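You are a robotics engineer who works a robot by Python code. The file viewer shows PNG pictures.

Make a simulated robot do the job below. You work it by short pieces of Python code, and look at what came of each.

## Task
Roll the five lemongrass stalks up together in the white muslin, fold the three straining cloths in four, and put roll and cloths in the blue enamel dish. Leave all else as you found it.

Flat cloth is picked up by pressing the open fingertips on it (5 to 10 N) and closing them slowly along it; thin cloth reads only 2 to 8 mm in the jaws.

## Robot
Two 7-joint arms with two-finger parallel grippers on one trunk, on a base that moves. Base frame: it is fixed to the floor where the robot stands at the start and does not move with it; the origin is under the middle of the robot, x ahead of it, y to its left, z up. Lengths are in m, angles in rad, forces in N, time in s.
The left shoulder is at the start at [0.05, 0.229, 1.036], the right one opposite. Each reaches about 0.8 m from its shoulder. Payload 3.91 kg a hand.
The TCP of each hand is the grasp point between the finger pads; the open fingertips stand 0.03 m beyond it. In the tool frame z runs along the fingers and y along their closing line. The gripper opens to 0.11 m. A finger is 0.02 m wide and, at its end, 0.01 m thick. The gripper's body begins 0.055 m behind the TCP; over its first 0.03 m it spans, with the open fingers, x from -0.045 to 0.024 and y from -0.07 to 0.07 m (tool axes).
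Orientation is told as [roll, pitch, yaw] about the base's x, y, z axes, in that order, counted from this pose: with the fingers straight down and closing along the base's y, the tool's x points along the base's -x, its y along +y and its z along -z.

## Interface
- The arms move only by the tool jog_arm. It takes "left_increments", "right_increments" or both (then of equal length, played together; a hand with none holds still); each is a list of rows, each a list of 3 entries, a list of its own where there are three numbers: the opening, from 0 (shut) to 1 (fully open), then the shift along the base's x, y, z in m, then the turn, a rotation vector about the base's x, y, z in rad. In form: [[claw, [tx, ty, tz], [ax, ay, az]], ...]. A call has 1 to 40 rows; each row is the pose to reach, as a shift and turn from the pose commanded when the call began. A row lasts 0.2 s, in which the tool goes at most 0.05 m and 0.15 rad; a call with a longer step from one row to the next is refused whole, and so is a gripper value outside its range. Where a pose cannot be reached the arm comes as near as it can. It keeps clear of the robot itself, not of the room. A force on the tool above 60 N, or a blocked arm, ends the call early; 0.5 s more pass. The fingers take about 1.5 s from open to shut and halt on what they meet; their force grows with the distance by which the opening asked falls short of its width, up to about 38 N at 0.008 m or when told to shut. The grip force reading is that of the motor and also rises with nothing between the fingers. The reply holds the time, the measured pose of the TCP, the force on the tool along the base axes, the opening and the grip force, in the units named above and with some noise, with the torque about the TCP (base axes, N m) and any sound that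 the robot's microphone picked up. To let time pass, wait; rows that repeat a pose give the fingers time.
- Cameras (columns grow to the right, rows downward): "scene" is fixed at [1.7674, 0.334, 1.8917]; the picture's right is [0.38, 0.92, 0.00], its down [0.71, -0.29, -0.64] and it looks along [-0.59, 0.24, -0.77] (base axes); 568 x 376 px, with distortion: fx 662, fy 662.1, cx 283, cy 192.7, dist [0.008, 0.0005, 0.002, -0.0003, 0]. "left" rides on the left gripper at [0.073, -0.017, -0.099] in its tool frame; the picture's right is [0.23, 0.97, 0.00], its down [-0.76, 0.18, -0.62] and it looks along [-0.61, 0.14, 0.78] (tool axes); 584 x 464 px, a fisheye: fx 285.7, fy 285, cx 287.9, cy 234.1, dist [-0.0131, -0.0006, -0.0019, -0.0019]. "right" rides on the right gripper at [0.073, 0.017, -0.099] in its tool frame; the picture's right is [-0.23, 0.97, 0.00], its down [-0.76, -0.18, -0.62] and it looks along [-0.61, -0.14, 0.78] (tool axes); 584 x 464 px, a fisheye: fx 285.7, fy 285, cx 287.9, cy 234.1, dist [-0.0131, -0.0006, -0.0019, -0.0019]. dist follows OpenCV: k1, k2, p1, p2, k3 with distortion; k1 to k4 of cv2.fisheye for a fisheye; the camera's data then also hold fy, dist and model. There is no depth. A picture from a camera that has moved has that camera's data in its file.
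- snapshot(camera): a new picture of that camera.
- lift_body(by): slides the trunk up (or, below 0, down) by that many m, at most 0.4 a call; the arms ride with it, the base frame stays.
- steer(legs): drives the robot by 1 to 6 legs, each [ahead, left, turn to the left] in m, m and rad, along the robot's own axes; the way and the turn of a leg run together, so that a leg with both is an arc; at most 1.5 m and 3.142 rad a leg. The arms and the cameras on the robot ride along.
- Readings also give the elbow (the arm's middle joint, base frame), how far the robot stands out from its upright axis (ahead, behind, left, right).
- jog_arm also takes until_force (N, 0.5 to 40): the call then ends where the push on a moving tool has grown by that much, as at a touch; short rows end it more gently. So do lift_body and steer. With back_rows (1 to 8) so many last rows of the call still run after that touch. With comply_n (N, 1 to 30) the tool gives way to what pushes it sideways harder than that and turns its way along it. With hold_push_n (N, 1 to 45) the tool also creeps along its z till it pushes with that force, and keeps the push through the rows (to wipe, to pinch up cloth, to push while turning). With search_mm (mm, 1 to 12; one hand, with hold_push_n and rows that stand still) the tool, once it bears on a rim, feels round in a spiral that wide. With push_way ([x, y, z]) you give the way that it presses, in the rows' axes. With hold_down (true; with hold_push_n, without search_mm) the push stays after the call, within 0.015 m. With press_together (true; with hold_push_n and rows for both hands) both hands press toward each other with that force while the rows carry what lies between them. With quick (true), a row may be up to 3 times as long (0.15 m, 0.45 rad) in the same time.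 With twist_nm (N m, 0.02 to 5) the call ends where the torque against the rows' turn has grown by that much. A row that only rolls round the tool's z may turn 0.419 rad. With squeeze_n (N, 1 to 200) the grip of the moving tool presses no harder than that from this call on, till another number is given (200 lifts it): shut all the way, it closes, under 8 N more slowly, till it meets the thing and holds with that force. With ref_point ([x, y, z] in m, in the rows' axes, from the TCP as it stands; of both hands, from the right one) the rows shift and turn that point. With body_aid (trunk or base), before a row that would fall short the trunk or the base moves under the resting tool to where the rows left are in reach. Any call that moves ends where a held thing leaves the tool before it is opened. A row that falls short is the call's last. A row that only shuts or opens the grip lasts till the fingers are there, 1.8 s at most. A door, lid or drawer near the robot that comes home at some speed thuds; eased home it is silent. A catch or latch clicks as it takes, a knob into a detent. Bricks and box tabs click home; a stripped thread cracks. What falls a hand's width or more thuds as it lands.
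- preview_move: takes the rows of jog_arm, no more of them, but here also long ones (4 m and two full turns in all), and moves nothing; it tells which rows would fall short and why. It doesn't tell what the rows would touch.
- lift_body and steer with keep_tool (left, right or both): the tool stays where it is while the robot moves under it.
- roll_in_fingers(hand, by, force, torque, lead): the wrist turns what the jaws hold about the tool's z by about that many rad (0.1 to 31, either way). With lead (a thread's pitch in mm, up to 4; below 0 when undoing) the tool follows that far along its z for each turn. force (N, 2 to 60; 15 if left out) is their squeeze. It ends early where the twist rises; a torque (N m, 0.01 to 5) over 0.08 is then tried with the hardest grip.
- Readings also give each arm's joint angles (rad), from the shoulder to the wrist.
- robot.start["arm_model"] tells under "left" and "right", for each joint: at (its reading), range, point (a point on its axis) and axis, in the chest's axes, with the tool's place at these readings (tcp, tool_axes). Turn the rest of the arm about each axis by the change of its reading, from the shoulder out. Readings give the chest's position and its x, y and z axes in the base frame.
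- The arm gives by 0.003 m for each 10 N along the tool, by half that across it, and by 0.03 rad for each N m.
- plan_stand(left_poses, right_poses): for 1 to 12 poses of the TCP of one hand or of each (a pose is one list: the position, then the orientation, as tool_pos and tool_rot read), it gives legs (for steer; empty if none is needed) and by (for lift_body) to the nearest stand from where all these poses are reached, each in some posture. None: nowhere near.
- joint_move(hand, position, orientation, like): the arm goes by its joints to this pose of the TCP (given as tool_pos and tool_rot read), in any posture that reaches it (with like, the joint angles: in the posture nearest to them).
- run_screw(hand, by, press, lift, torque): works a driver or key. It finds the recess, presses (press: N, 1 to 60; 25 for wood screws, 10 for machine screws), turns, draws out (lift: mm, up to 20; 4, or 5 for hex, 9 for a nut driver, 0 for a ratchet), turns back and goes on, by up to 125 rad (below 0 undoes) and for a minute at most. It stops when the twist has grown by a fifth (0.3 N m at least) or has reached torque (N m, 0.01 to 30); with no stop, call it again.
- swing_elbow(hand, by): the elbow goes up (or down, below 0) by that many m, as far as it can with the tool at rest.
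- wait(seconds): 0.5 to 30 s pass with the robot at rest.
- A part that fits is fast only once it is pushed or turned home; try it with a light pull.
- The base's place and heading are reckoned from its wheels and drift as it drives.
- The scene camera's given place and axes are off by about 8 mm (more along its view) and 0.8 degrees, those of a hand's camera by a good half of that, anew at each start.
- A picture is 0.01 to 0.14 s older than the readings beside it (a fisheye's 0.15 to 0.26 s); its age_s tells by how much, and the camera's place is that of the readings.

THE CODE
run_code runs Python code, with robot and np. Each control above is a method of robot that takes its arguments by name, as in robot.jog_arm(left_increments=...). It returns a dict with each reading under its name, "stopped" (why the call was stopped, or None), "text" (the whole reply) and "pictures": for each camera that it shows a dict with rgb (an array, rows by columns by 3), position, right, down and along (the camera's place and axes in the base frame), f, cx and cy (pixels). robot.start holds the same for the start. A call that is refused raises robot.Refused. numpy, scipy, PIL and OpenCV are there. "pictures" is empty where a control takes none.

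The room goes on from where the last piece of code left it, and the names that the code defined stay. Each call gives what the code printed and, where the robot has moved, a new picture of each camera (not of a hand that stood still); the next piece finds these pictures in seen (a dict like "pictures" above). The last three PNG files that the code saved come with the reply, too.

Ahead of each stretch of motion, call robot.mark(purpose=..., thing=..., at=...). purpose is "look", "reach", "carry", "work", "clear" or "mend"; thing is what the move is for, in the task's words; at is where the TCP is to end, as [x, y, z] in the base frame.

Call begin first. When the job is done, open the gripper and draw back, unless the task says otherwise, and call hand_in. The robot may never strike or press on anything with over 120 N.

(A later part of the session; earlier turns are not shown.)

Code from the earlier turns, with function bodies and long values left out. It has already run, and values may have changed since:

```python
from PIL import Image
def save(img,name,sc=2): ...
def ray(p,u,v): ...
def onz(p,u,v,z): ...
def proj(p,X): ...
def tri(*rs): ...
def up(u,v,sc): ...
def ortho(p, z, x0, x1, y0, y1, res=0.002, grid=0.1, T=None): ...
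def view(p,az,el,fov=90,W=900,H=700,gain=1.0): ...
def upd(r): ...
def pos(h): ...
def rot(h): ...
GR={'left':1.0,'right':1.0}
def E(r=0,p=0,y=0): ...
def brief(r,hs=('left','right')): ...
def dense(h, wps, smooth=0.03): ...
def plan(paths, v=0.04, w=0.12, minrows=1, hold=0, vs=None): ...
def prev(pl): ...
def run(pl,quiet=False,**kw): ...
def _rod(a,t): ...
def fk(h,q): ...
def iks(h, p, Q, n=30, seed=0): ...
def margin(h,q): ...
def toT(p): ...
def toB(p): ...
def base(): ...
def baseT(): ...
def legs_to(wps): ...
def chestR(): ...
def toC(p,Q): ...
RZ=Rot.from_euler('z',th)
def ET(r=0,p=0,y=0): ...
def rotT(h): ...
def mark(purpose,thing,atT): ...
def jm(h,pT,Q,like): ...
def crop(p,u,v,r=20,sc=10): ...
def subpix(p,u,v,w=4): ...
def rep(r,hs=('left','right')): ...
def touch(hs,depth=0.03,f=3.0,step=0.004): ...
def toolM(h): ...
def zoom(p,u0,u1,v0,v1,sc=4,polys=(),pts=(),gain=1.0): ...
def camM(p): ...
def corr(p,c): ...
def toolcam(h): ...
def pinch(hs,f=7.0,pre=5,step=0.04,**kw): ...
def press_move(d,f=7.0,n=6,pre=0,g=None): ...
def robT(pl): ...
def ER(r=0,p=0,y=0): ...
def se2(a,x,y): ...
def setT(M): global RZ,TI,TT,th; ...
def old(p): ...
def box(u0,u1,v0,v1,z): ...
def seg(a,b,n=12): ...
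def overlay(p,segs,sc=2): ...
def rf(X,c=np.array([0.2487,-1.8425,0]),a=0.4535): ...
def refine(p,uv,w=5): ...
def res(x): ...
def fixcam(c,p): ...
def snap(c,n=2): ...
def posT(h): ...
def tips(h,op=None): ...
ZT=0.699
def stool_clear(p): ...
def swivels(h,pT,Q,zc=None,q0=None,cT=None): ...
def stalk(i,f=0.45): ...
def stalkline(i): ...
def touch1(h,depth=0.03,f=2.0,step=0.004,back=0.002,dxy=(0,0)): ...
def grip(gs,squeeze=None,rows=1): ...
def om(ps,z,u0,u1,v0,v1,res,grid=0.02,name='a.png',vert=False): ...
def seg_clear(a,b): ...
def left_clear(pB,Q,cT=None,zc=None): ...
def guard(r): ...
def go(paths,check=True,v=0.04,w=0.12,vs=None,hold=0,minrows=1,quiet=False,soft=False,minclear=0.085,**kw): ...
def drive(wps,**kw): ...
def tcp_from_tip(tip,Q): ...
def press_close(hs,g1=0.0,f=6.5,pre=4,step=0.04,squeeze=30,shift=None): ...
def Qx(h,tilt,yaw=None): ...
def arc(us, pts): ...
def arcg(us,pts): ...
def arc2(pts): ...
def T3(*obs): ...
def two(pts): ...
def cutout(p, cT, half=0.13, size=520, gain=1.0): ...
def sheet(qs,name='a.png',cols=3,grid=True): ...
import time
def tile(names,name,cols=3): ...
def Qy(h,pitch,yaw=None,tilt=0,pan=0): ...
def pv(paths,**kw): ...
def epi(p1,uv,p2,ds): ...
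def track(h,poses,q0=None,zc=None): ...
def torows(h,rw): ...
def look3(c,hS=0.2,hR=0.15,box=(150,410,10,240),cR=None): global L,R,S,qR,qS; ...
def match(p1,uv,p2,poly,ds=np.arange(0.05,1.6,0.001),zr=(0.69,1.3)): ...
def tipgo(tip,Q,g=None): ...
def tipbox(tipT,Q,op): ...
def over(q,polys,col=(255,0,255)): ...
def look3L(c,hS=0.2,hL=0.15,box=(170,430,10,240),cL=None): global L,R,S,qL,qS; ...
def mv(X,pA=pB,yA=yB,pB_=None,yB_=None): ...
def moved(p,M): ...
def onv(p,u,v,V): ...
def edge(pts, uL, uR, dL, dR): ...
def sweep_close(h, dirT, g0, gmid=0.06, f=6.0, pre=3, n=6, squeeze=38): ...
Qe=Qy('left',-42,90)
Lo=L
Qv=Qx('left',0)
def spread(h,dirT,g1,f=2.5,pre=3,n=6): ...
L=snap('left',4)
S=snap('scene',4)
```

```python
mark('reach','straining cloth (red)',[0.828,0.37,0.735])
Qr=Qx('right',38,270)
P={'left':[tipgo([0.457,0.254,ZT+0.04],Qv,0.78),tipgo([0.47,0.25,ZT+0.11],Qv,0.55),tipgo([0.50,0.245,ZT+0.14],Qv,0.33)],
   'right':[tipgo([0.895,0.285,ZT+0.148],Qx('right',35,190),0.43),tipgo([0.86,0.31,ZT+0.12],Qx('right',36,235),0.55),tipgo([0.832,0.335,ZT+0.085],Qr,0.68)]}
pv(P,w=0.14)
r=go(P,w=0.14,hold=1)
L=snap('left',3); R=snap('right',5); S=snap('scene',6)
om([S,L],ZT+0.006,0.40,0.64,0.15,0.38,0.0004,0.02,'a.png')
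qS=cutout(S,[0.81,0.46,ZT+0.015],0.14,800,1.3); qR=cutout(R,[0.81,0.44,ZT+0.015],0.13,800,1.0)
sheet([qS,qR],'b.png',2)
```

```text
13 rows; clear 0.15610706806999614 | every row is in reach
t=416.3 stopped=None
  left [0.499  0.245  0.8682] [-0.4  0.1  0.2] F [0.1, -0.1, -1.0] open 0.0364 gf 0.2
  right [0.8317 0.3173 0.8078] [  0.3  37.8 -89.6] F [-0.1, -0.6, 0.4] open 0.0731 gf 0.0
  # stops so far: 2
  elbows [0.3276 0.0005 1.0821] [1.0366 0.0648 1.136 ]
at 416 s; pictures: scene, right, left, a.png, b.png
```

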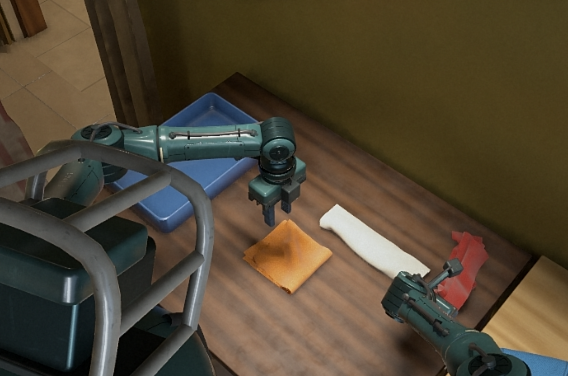

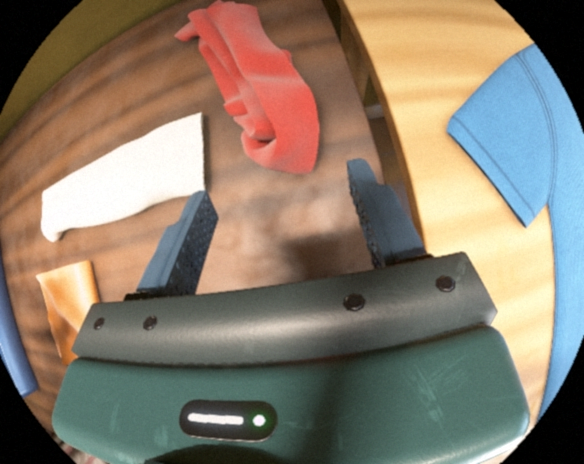

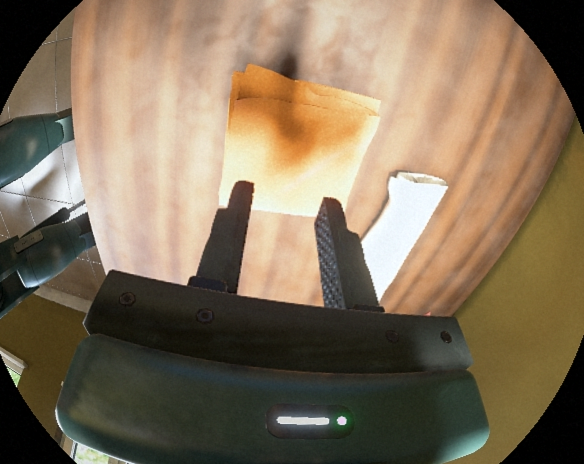

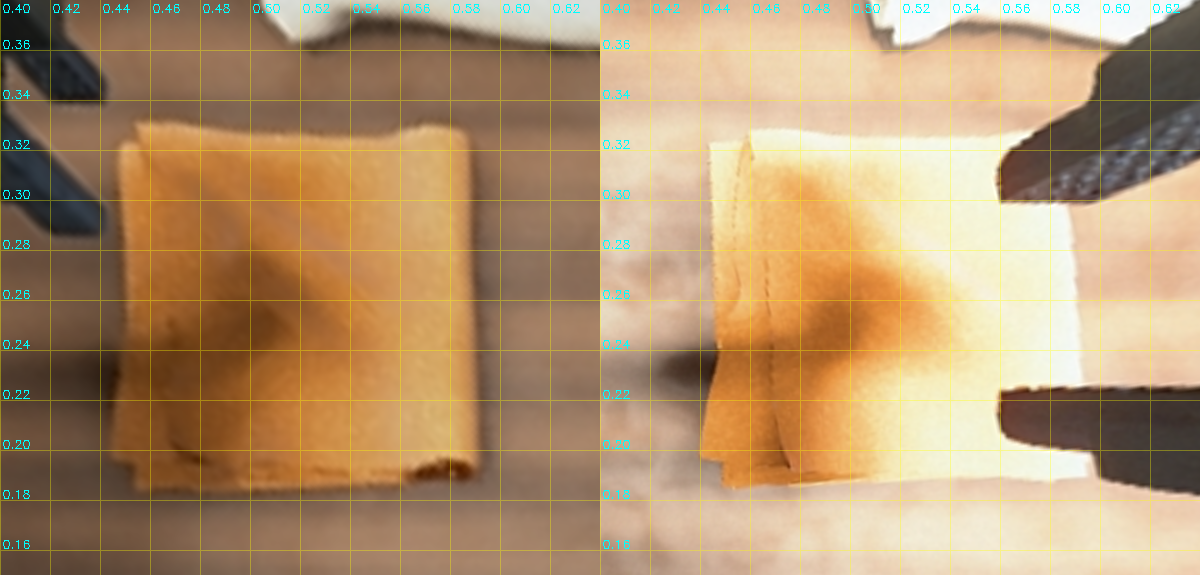

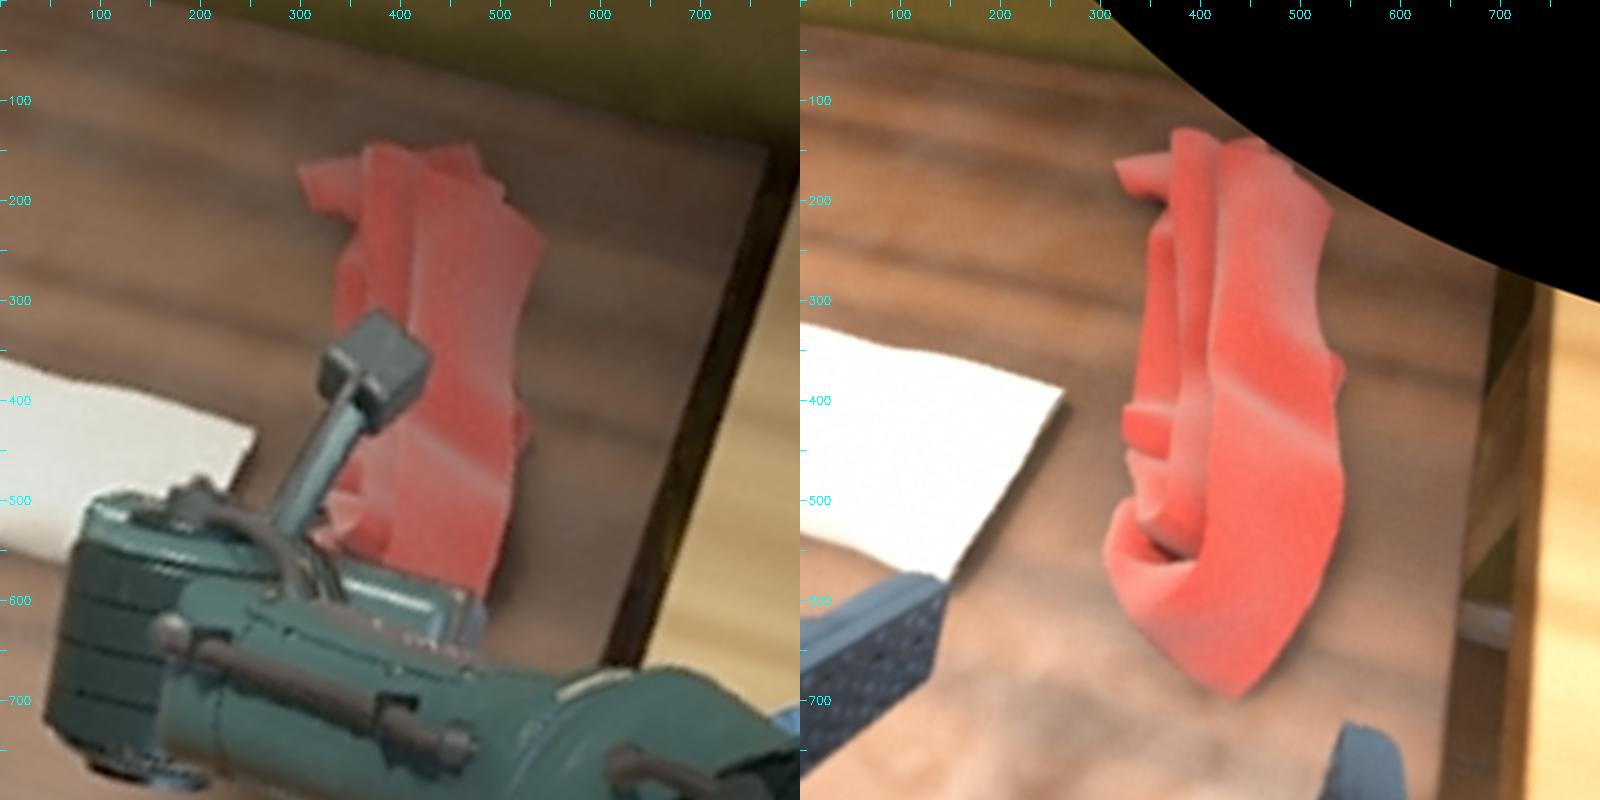

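```python
for uv in [(435,697),(305,555),(540,500),(510,600)]: print(uv,toT(onz(qR,*uv,ZT+0.012)).round(3))
P={'right':[tipgo([0.829,0.365,ZT+0.04],Qr,0.7),tipgo([0.828,0.388,ZT+0.0115],Qr,0.7)]}
pv(P)
r=go(P,v=0.02,hold=1)
r=grip({'right':0.0},squeeze=20)
R=snap('right',3)
Image.fromarray(zoom(R,100,460,0,320,3)).save('a.png')
```

```text
(435, 697) [0.848 0.357 0.711]
(305, 555) [0.8   0.382 0.711]
(540, 500) [0.861 0.422 0.711]
(510, 600) [0.861 0.389 0.711]
4 rows; clear None | every row is in reach
t=417.8 stopped=None
  right [0.8285 0.3684 0.7344] [  0.   38.2 -90.2] F [-0.1, -0.5, 0.3] open 0.0762 gf 0.1
  # stops so far: 2
  elbows [0.3276 0.0007 1.083 ] [0.977  0.0547 1.0598]
t=420.9 stopped=None
  right [0.8287 0.3684 0.7344] [  0.   38.2 -90.3] F [0.3, -0.1, 0.6] open 0.0056 gf 17.9
  # stops so far: 2
at 421 s; pictures: scene, right, a.png
```

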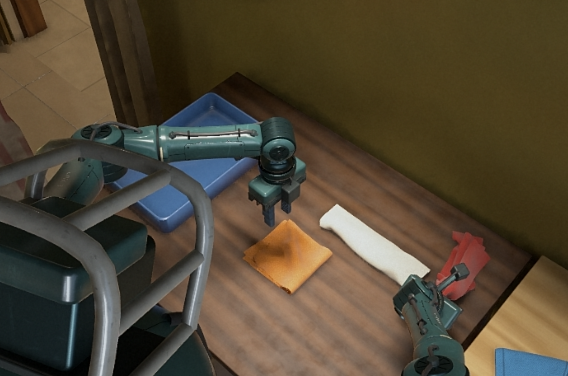

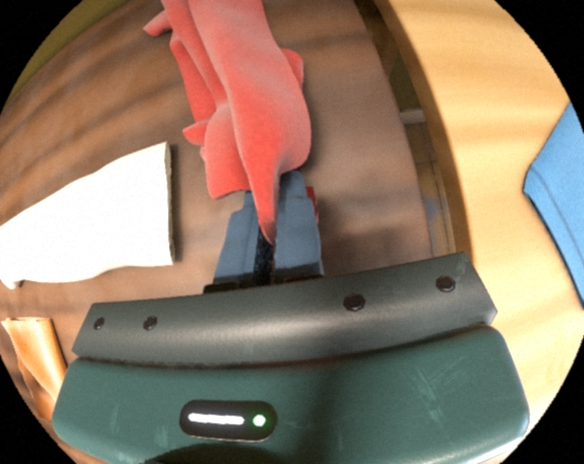

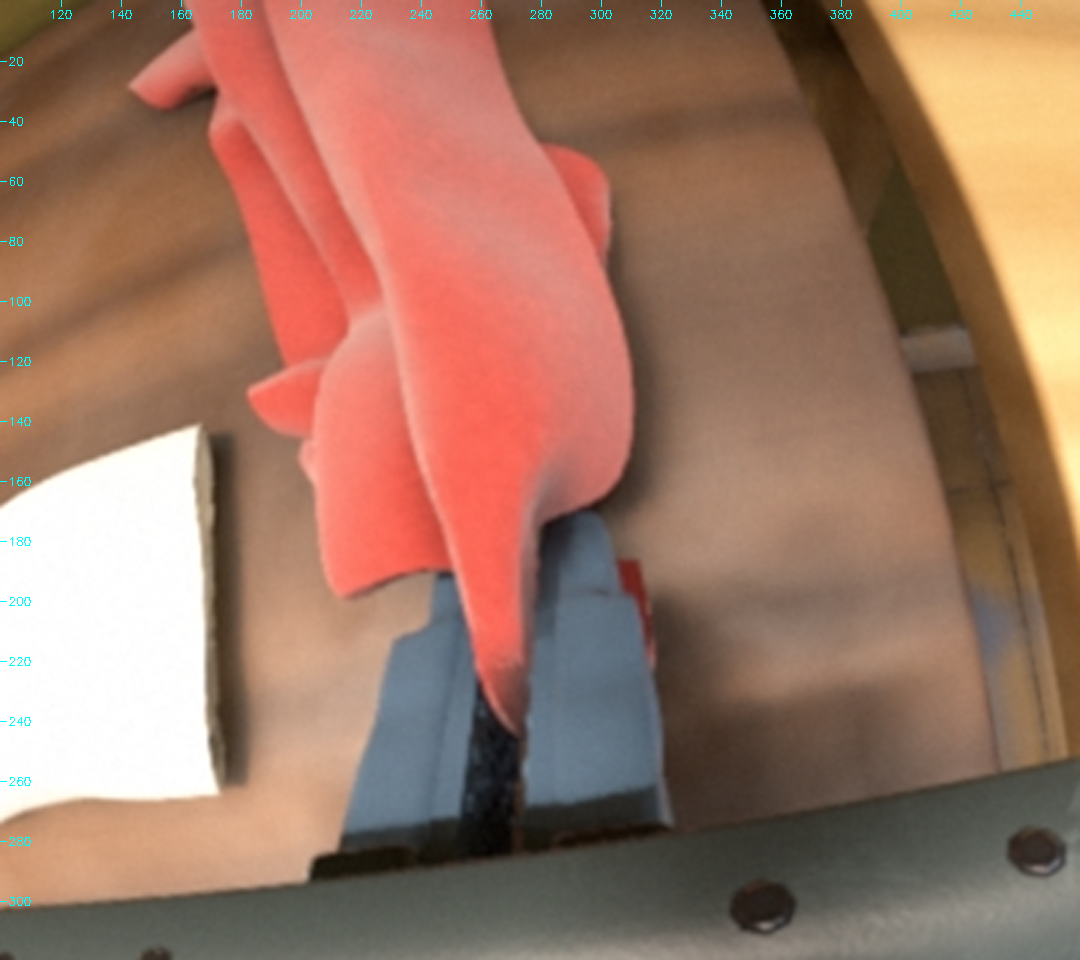

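```python
mark('carry','straining cloth (red): draw it into reach',[0.80,0.06,0.745])
P={'right':[tipgo([0.84,0.33,ZT+0.02],Qx('right',36,270),0),tipgo([0.84,0.20,ZT+0.02],Qx('right',24,270),0),tipgo([0.81,0.07,ZT+0.02],Qx('right',12,270),0)],
   'left':[tipgo([0.54,0.25,ZT+0.14],Qv,0.33),tipgo([0.63,0.26,ZT+0.13],Qv,0.33),tipgo([0.71,0.265,ZT+0.12],Qv,0.33)]}
pv(P,v=0.03)
r=go(P,v=0.03,hold=1)
L=snap('left',4); R=snap('right',4); S=snap('scene',6)
c=[0.80,0.19,ZT+0.015]
qS=cutout(S,c,0.14,700,1.3); qR=cutout(R,c,0.13,700,1.0); qL=cutout(L,c,0.13,700,1.0)
sheet([qS,qR,qL],'b.png',3)
```

```text
12 rows; clear 0.17188451748423605 | every row is in reach
t=423.8 stopped=None
  right [0.8096 0.0637 0.7485] [ -0.1  11.9 -89.9] F [0.0, -0.2, 0.4] open 0.0045 gf 18.2
  left [0.7103 0.2647 0.8493] [-0.1 -0.3 -0.3] F [0.2, -0.5, -0.7] open 0.0364 gf 0.0
  # stops so far: 2
  elbows [0.4949 0.0557 1.069 ] [1.0664 0.048  1.0961]
at 424 s; pictures: scene, right, left
```

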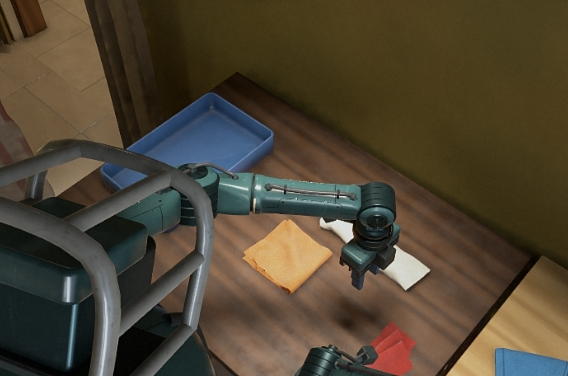

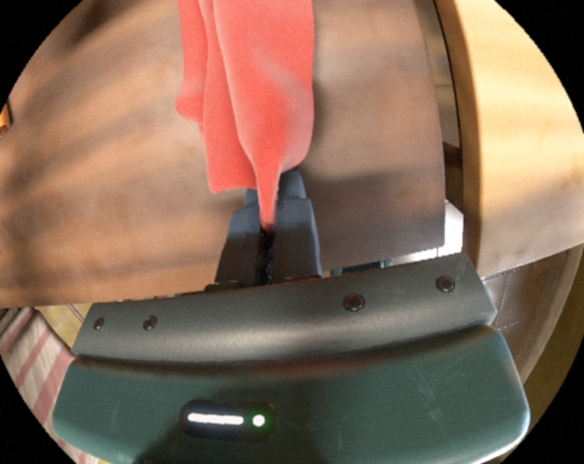

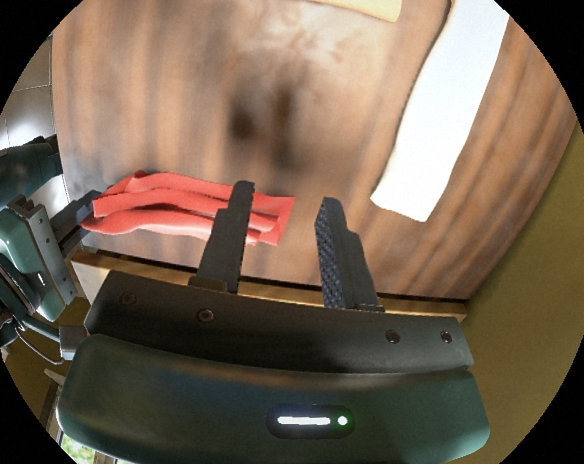

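```python
L=snap('left',8)
Image.fromarray(zoom(L,70,320,150,270,6,gain=0.8)).save('a.png')
om([S,L],ZT+0.004,0.74,0.90,0.14,0.32,0.00025,0.01,'b.png')
```

```text
at 424 s; pictures: a.png, b.png
```

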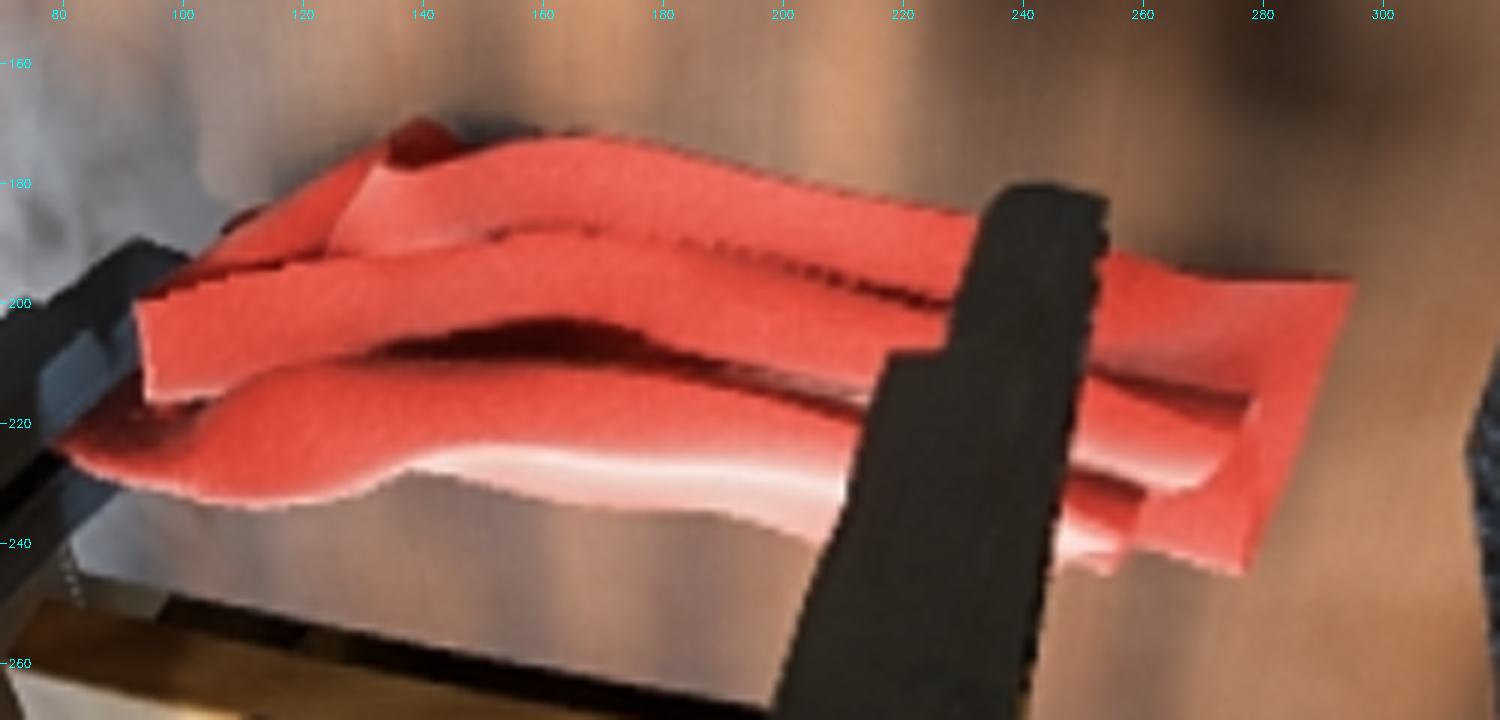

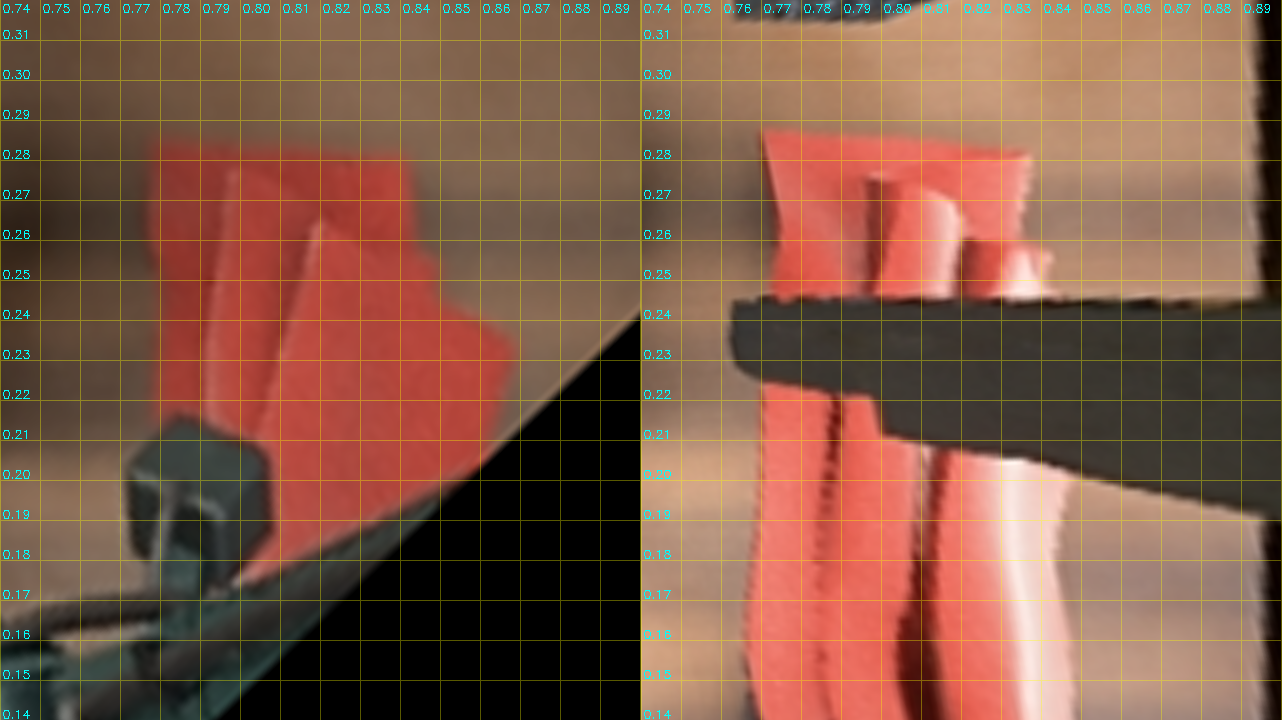

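```python
mark('reach','straining cloth (red): right far corner',[0.85,0.225,0.733])
r=grip({'right':0.33},squeeze=40)
Qr=Qx('right',0,150)
P={'right':[tipgo([0.81,0.06,ZT+0.07],Qx('right',10,265),0.33),tipgo([0.85,0.14,ZT+0.13],Qx('right',5,205),0.32),tipgo([0.865,0.21,ZT+0.12],Qr,0.3)],
   'left':[tipgo([0.71,0.267,ZT+0.12],Qv,0.33),tipgo([0.71,0.27,ZT+0.12],Qy('left',-5),0.31),tipgo([0.71,0.272,ZT+0.12],Qy('left',-8),0.3)]}
pv(P,w=0.14)
r=go(P,w=0.14,hold=1)
L=snap('left',4); R=snap('right',6); S=snap('scene',4)
Image.fromarray(zoom(R,150,450,20,300,4,gain=0.9)).save('a.png')
om([R,L],ZT+0.004,0.74,0.90,0.14,0.32,0.00025,0.01,'b.png')
```

```text
t=424.7 stopped=None
  right [0.8097 0.0639 0.7484] [ -0.1  11.9 -90. ] F [0.3, -0.2, 0.4] open 0.0364 gf 0.0
  # stops so far: 2
17 rows; clear 0.2740487520245056 | every row is in reach
t=428.7 stopped=None
  right [0.8647 0.2106 0.8489] [  0.3  -0.1 150.1] F [0.0, -0.5, 0.2] open 0.0336 gf 0.0
  left [0.7066 0.2718 0.8482] [-0.  -7.4  0.1] F [0.1, -0.4, -0.9] open 0.0333 gf 0.1
  # stops so far: 2
  elbows [0.4784 0.0525 1.0609] [1.1032 0.0378 1.119 ]
at 429 s; pictures: scene, right, left, a.png, b.png
```

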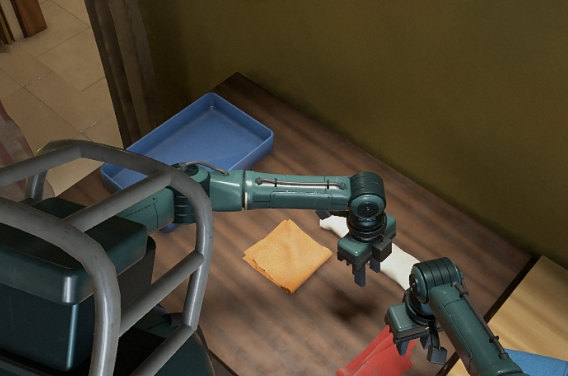

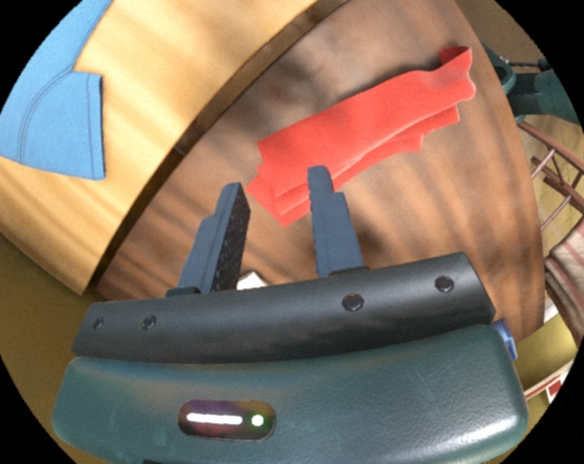

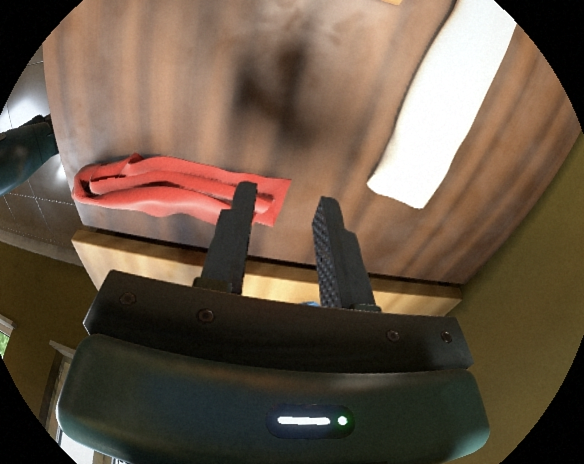

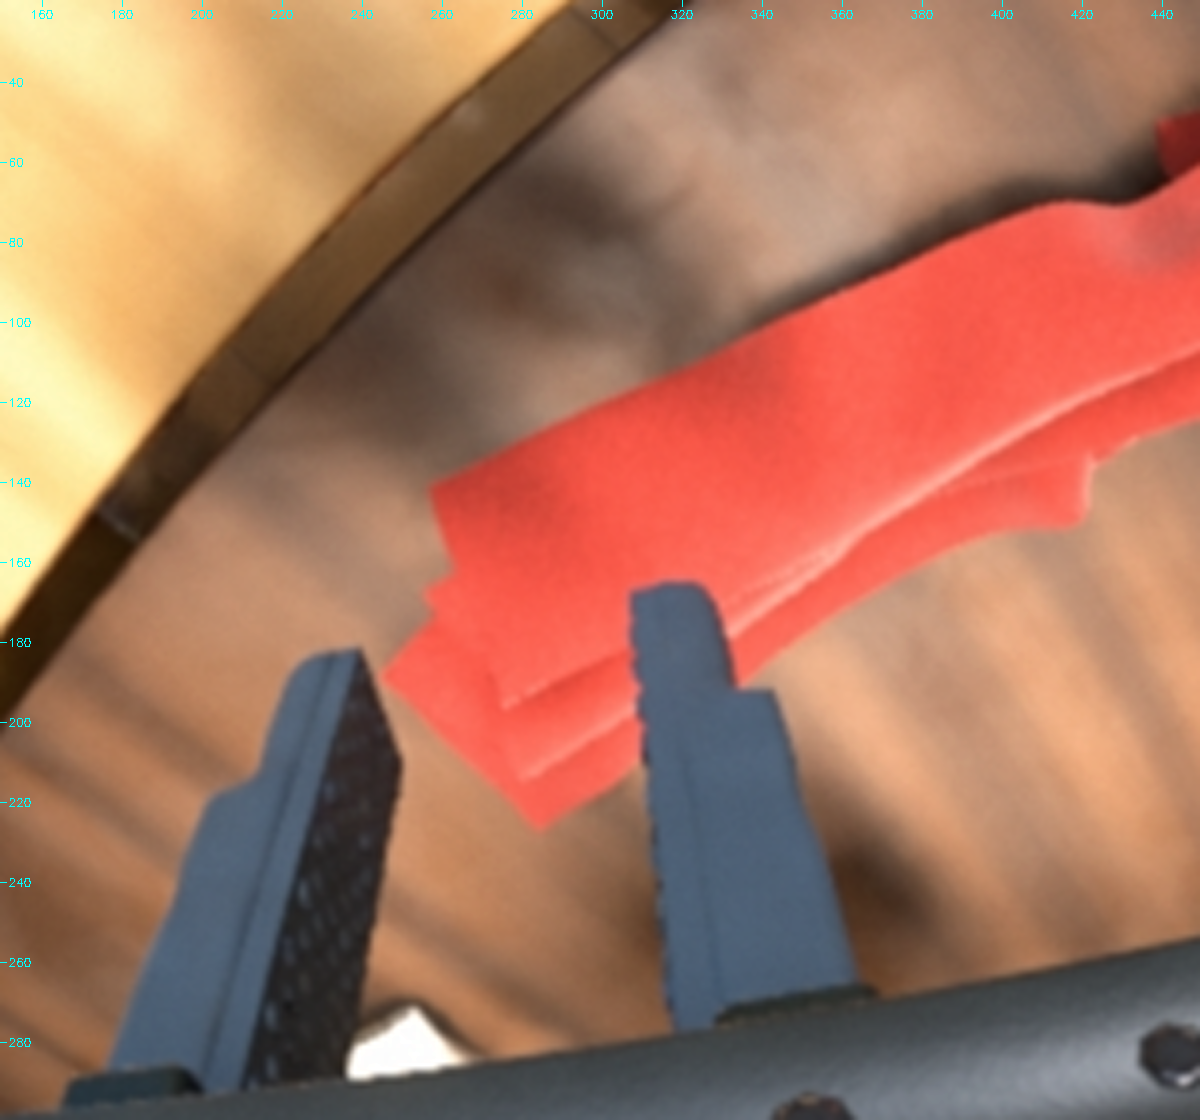

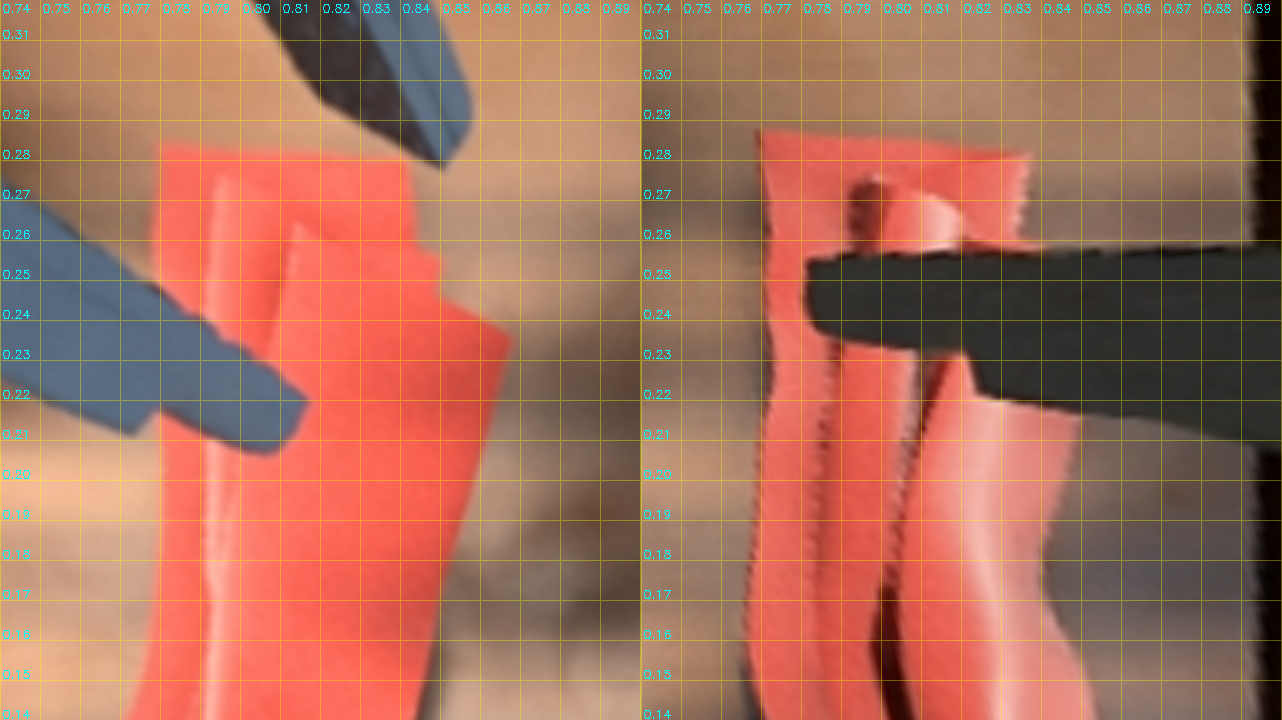

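```python
print(toT(onz(R,257,142,ZT+0.002)), T3((R,257,142),(S,*proj(S,toB(np.array([0.868,0.233,ZT+0.004]))))))
r=upd(robot.lift_body(by=-0.065)); rep(r)
Qr=Qx('right',0,168)
r=go({'right':[tipgo([0.862,0.2275,ZT+0.03],Qr,0.3),tipgo([0.862,0.2275,ZT+0.02],Qr,0.3)]},v=0.015,hold=1)
R=snap('right',3)
om([R],ZT+0.002,0.80,0.90,0.18,0.30,0.0002,0.01,'b.png')
Image.fromarray(zoom(R,170,400,80,300,4,gain=0.9,polys=tipbox([0.862,0.2275,ZT+0.001],Qr,0.033))).save('a.png')
```

```text
[0.8671 0.2366 0.701 ] (array([0.8643, 0.242 , 0.6845]), array([0.0005, 0.0005]))
t=430.0 stopped=None
  left [0.7057 0.272  0.7841] [ 0.3 -7.7  0.1] F [0.1, -0.7, -0.8] open 0.0333 gf 0.1
  right [0.8644 0.2103 0.7845] [  0.2  -0.1 150.2] F [0.6, -0.1, -0.2] open 0.0336 gf 0.0
  # stops so far: 2
t=431.4 stopped=None
  right [0.8622 0.2277 0.7481] [  0.    0.3 167.6] F [0.0, -0.5, 0.5] open 0.0336 gf 0.0
  # stops so far: 2
  elbows [0.476  0.0524 0.998 ] [1.0824 0.0438 1.038 ]
at 431 s; pictures: scene, right, left, b.png, a.png
```

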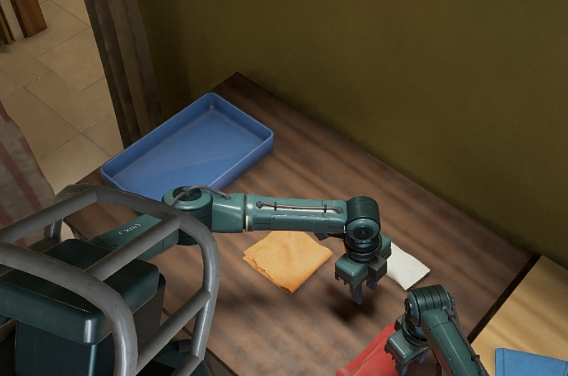

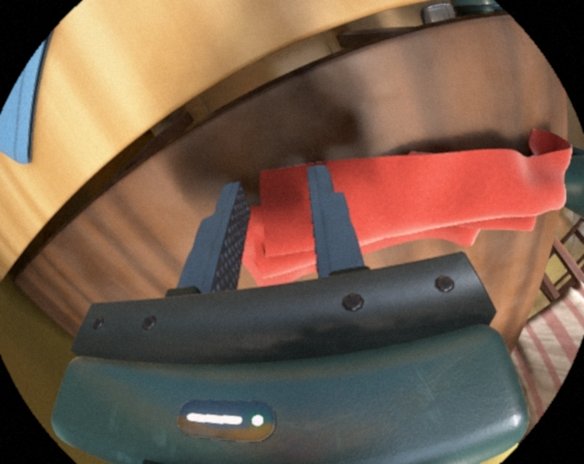

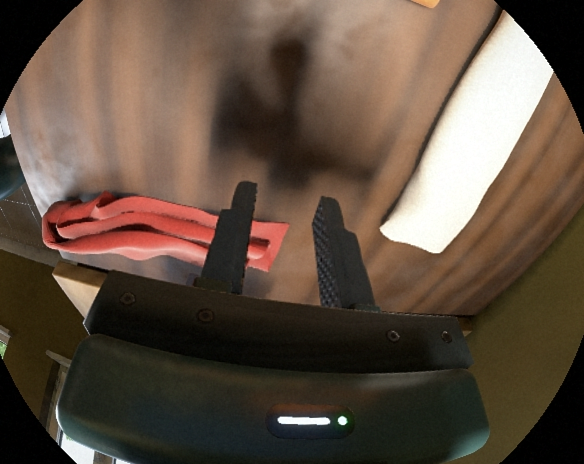

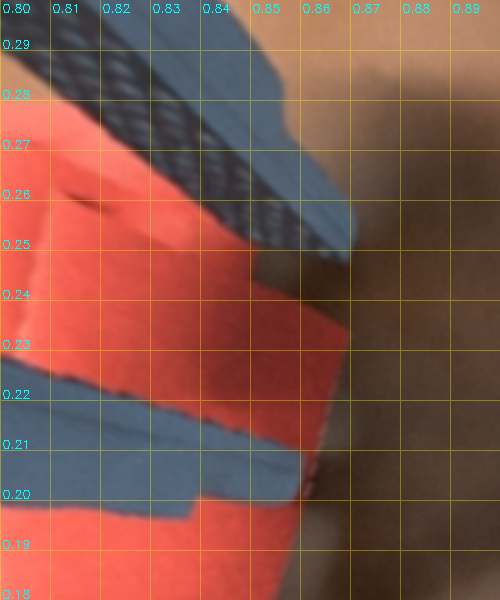

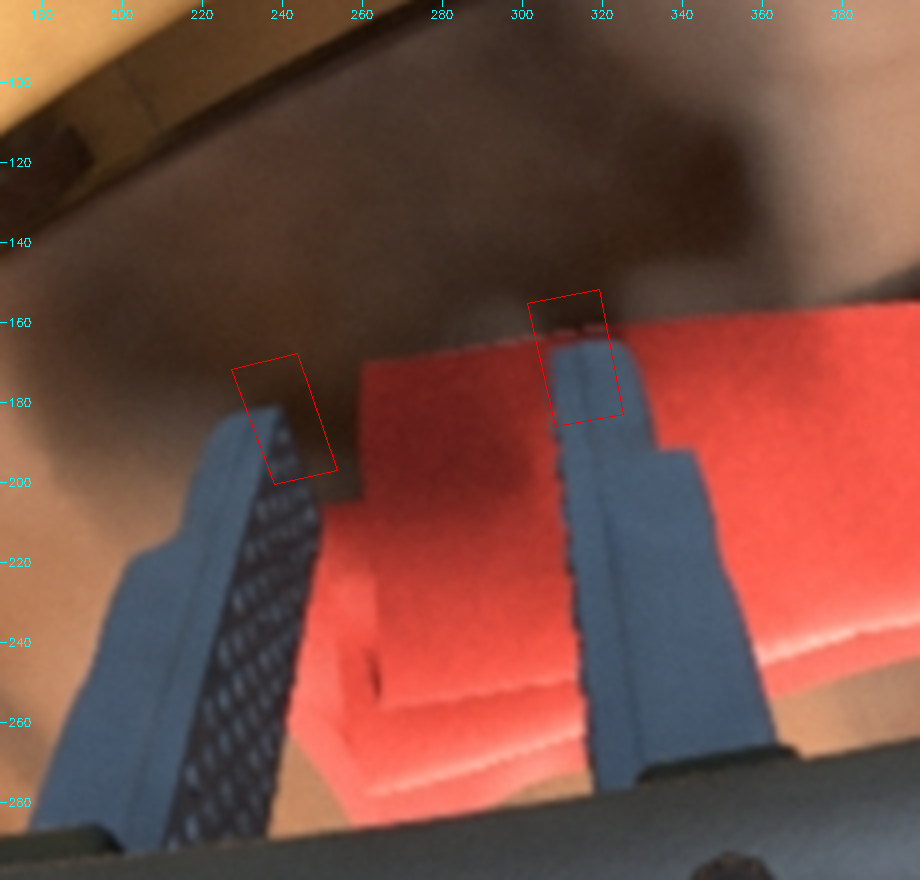

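```python
r=go({'right':[([0.8622,0.2255,0.7318],Qr,0.3)]},v=0.012)
r=press_close(['right'],pre=2,step=0.05,squeeze=38)
P={'right':[tipgo([0.864,0.226,ZT+0.02],Qy('right',6,168),0),tipgo([0.88,0.228,ZT+0.04],Qy('right',24,175),0)],
   'left':[tipgo([0.725,0.272,ZT+0.052],Qy('left',-6),0.3),tipgo([0.772,0.272,ZT+0.035],Qv,0.3)]}
pv(P,v=0.02)
mark('reach','straining cloth (red): left far corner',[0.776,0.272,0.733])
r=go(P,v=0.02,hold=1)
L=snap('left',4); R=snap('right',3)
om([L],ZT+0.002,0.73,0.85,0.22,0.33,0.0002,0.01,'b.png')
Image.fromarray(np.hstack([zoom(L,150,400,80,310,3,gain=0.9,polys=tipbox([0.776,0.272,ZT+0.001],Qv,0.033)),zoom(R,150,400,80,310,3,gain=0.9)])).save('a.png')
```

```text
t=432.2 stopped=None
  right [0.8625 0.2256 0.7324] [ -0.3  -0.1 168.2] F [0.5, -0.1, 0.3] open 0.0336 gf 0.2
  # stops so far: 2
  elbows [0.476  0.0524 0.998 ] [1.0822 0.0414 1.0301]
t=435.2 stopped=None
  right [0.8621 0.225  0.7312] [ -0.3  -0.4 168.4] F [0.2, 0.0, 6.5] open 0.002 gf 38.1
  # stops so far: 2
5 rows; clear 0.2738469358690821 | every row is in reach
t=436.9 stopped=None
  right [0.8928 0.2277 0.7633] [  2.3 -23.6 174.3] F [-0.4, 0.3, 0.1] open 0.002 gf 38.4
  left [0.7722 0.2729 0.7632] [-0.2  0.   0.1] F [0.2, -0.3, -1.0] open 0.0333 gf 0.1
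  # stops so far: 2
  elbows [0.581  0.0476 1.0071] [ 1.1513 -0.0031  1.0192]
at 437 s; pictures: scene, right, left, b.png, a.png
```

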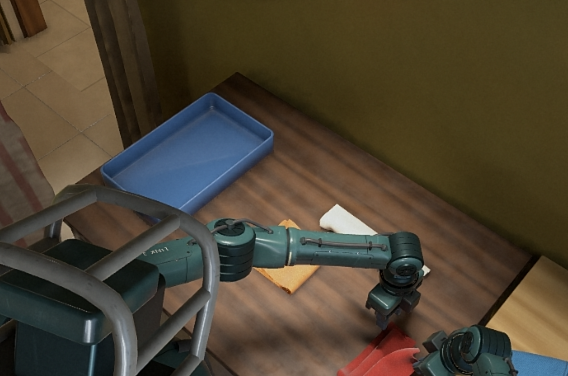

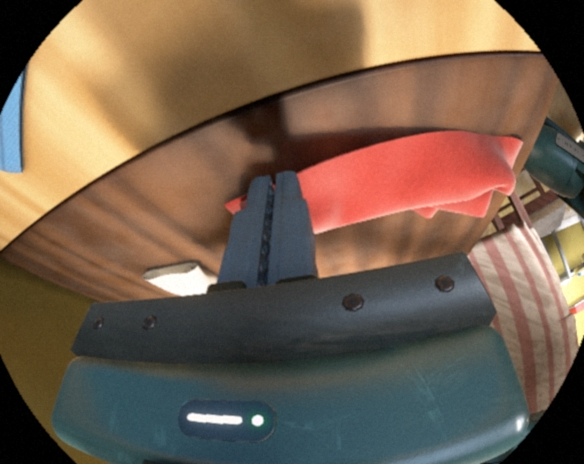

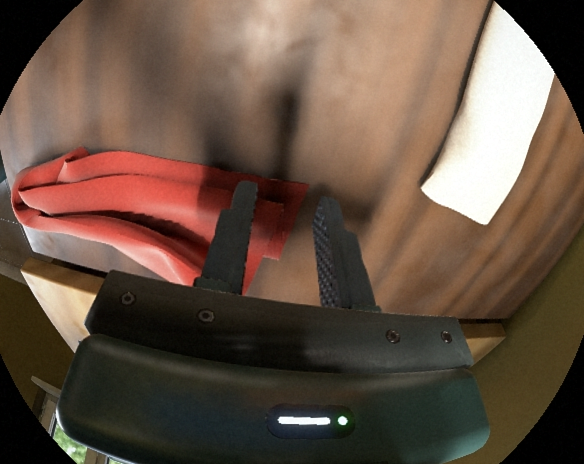

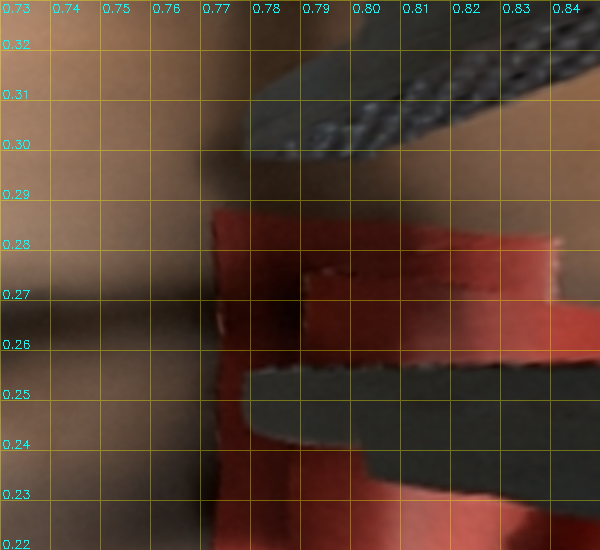

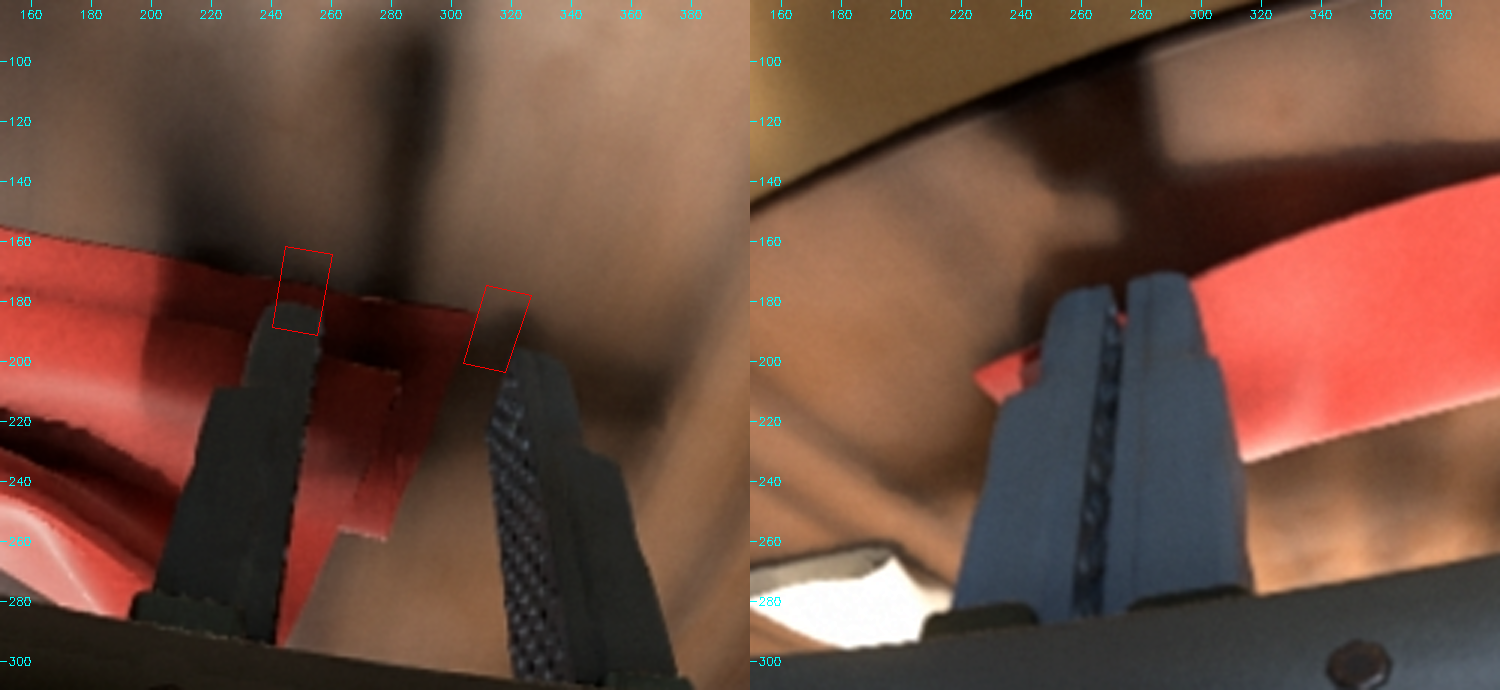

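```python
r=go({'left':[([0.7768,0.2735,0.748],Qv,0.3),([0.7768,0.2735,0.734],Qv,0.3)]},v=0.012)
r=press_close(['left'],pre=2,step=0.05,squeeze=38)
L=snap('left',3)
Image.fromarray(zoom(L,150,400,80,310,4,gain=1.3)).save('a.png')
```

```text
t=438.0 stopped=None
  left [0.777  0.2727 0.7347] [-0.2 -0.1  0.1] F [-0.1, -0.2, -0.2] open 0.0333 gf 0.1
  # stops so far: 2
  elbows [0.6066 0.0379 0.9998] [ 1.15   -0.0024  1.019 ]
t=440.4 stopped=None
  left [0.7777 0.2731 0.7343] [ 0.1 -0.5 -0.2] F [1.1, -1.8, 8.1] open 0.002 gf 38.1
  # stops so far: 2
at 440 s; pictures: scene, left, a.png
```

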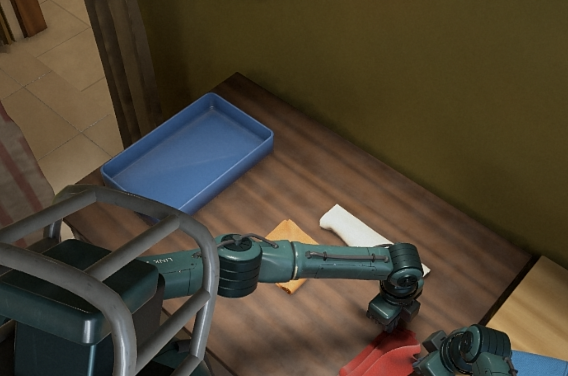

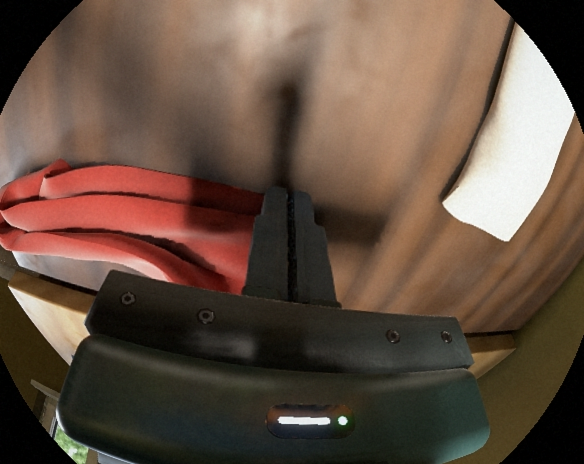

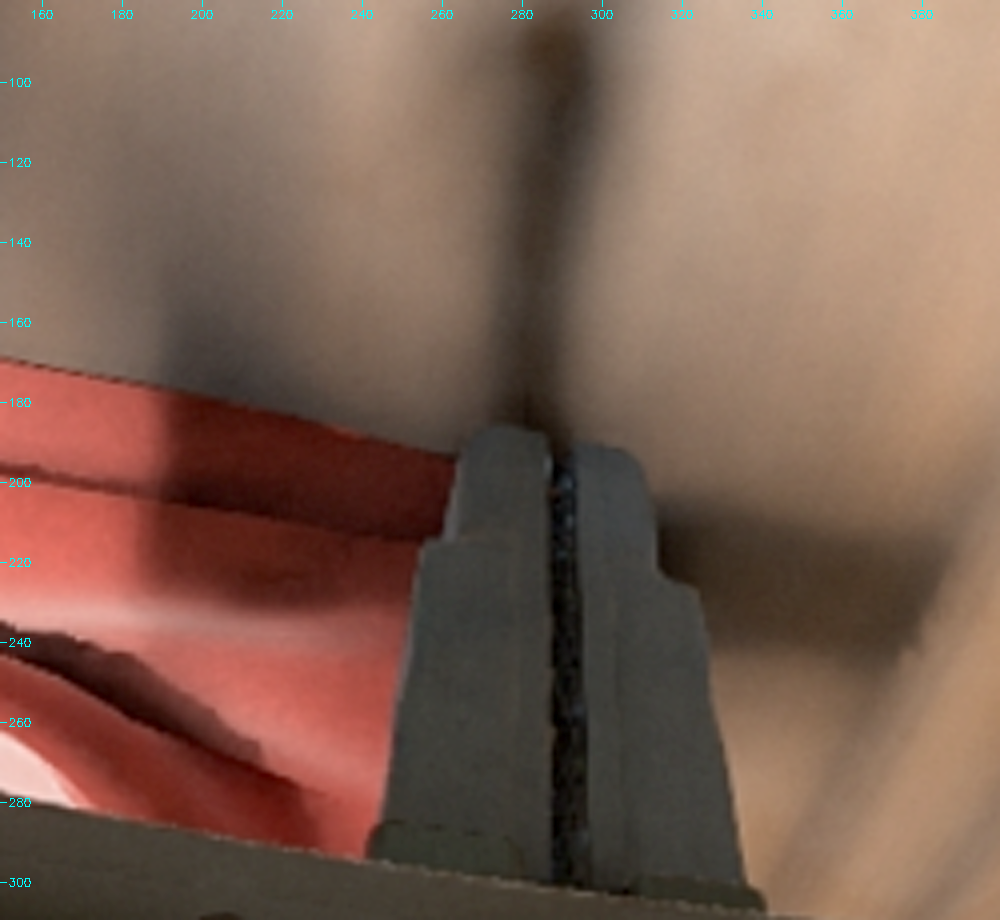

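```python
mark('work','straining cloth (red): spread it by two corners',[0.635,0.17,1.035])
P={'left':[tipgo([0.76,0.262,ZT+0.04],Qv,0),tipgo([0.68,0.22,ZT+0.14],Qv,0),tipgo([0.635,0.17,ZT+0.305],Qv,0)],
   'right':[tipgo([0.88,0.228,ZT+0.055],Qy('right',20,177),0),tipgo([0.875,0.21,ZT+0.14],Qy('right',6,180),0),tipgo([0.87,0.17,ZT+0.305],Qx('right',0),0)]}
pv(P,v=0.028)
r=go(P,v=0.028,hold=1)
time.sleep(2.5)
L=snap('left',2); R=snap('right',2); S=snap('scene',3)
qS=cutout(S,[0.75,0.17,0.87],0.22,800,1.2)
sheet([qS],'b.png',1)
Image.fromarray(np.hstack([zoom(L,150,430,0,320,3),zoom(R,130,410,0,320,3)])).save('a.png')
```

```text
14 rows; clear 0.21425067811852058 | every row is in reach
t=443.9 stopped=None
  left [0.6338 0.1699 1.0302] [-0.2  0.2  0.3] F [0.1, -0.4, -1.1] open 0.0017 gf 37.9
  right [0.8699 0.1705 1.034 ] [   0.3    0.  -180. ] F [0.1, -0.2, 0.0] open 0.002 gf 37.3
  # stops so far: 2
  elbows [0.3722 0.0374 1.1591] [1.1301 0.0193 1.1709]
at 446 s; pictures: scene, right, left, b.png, a.png
```

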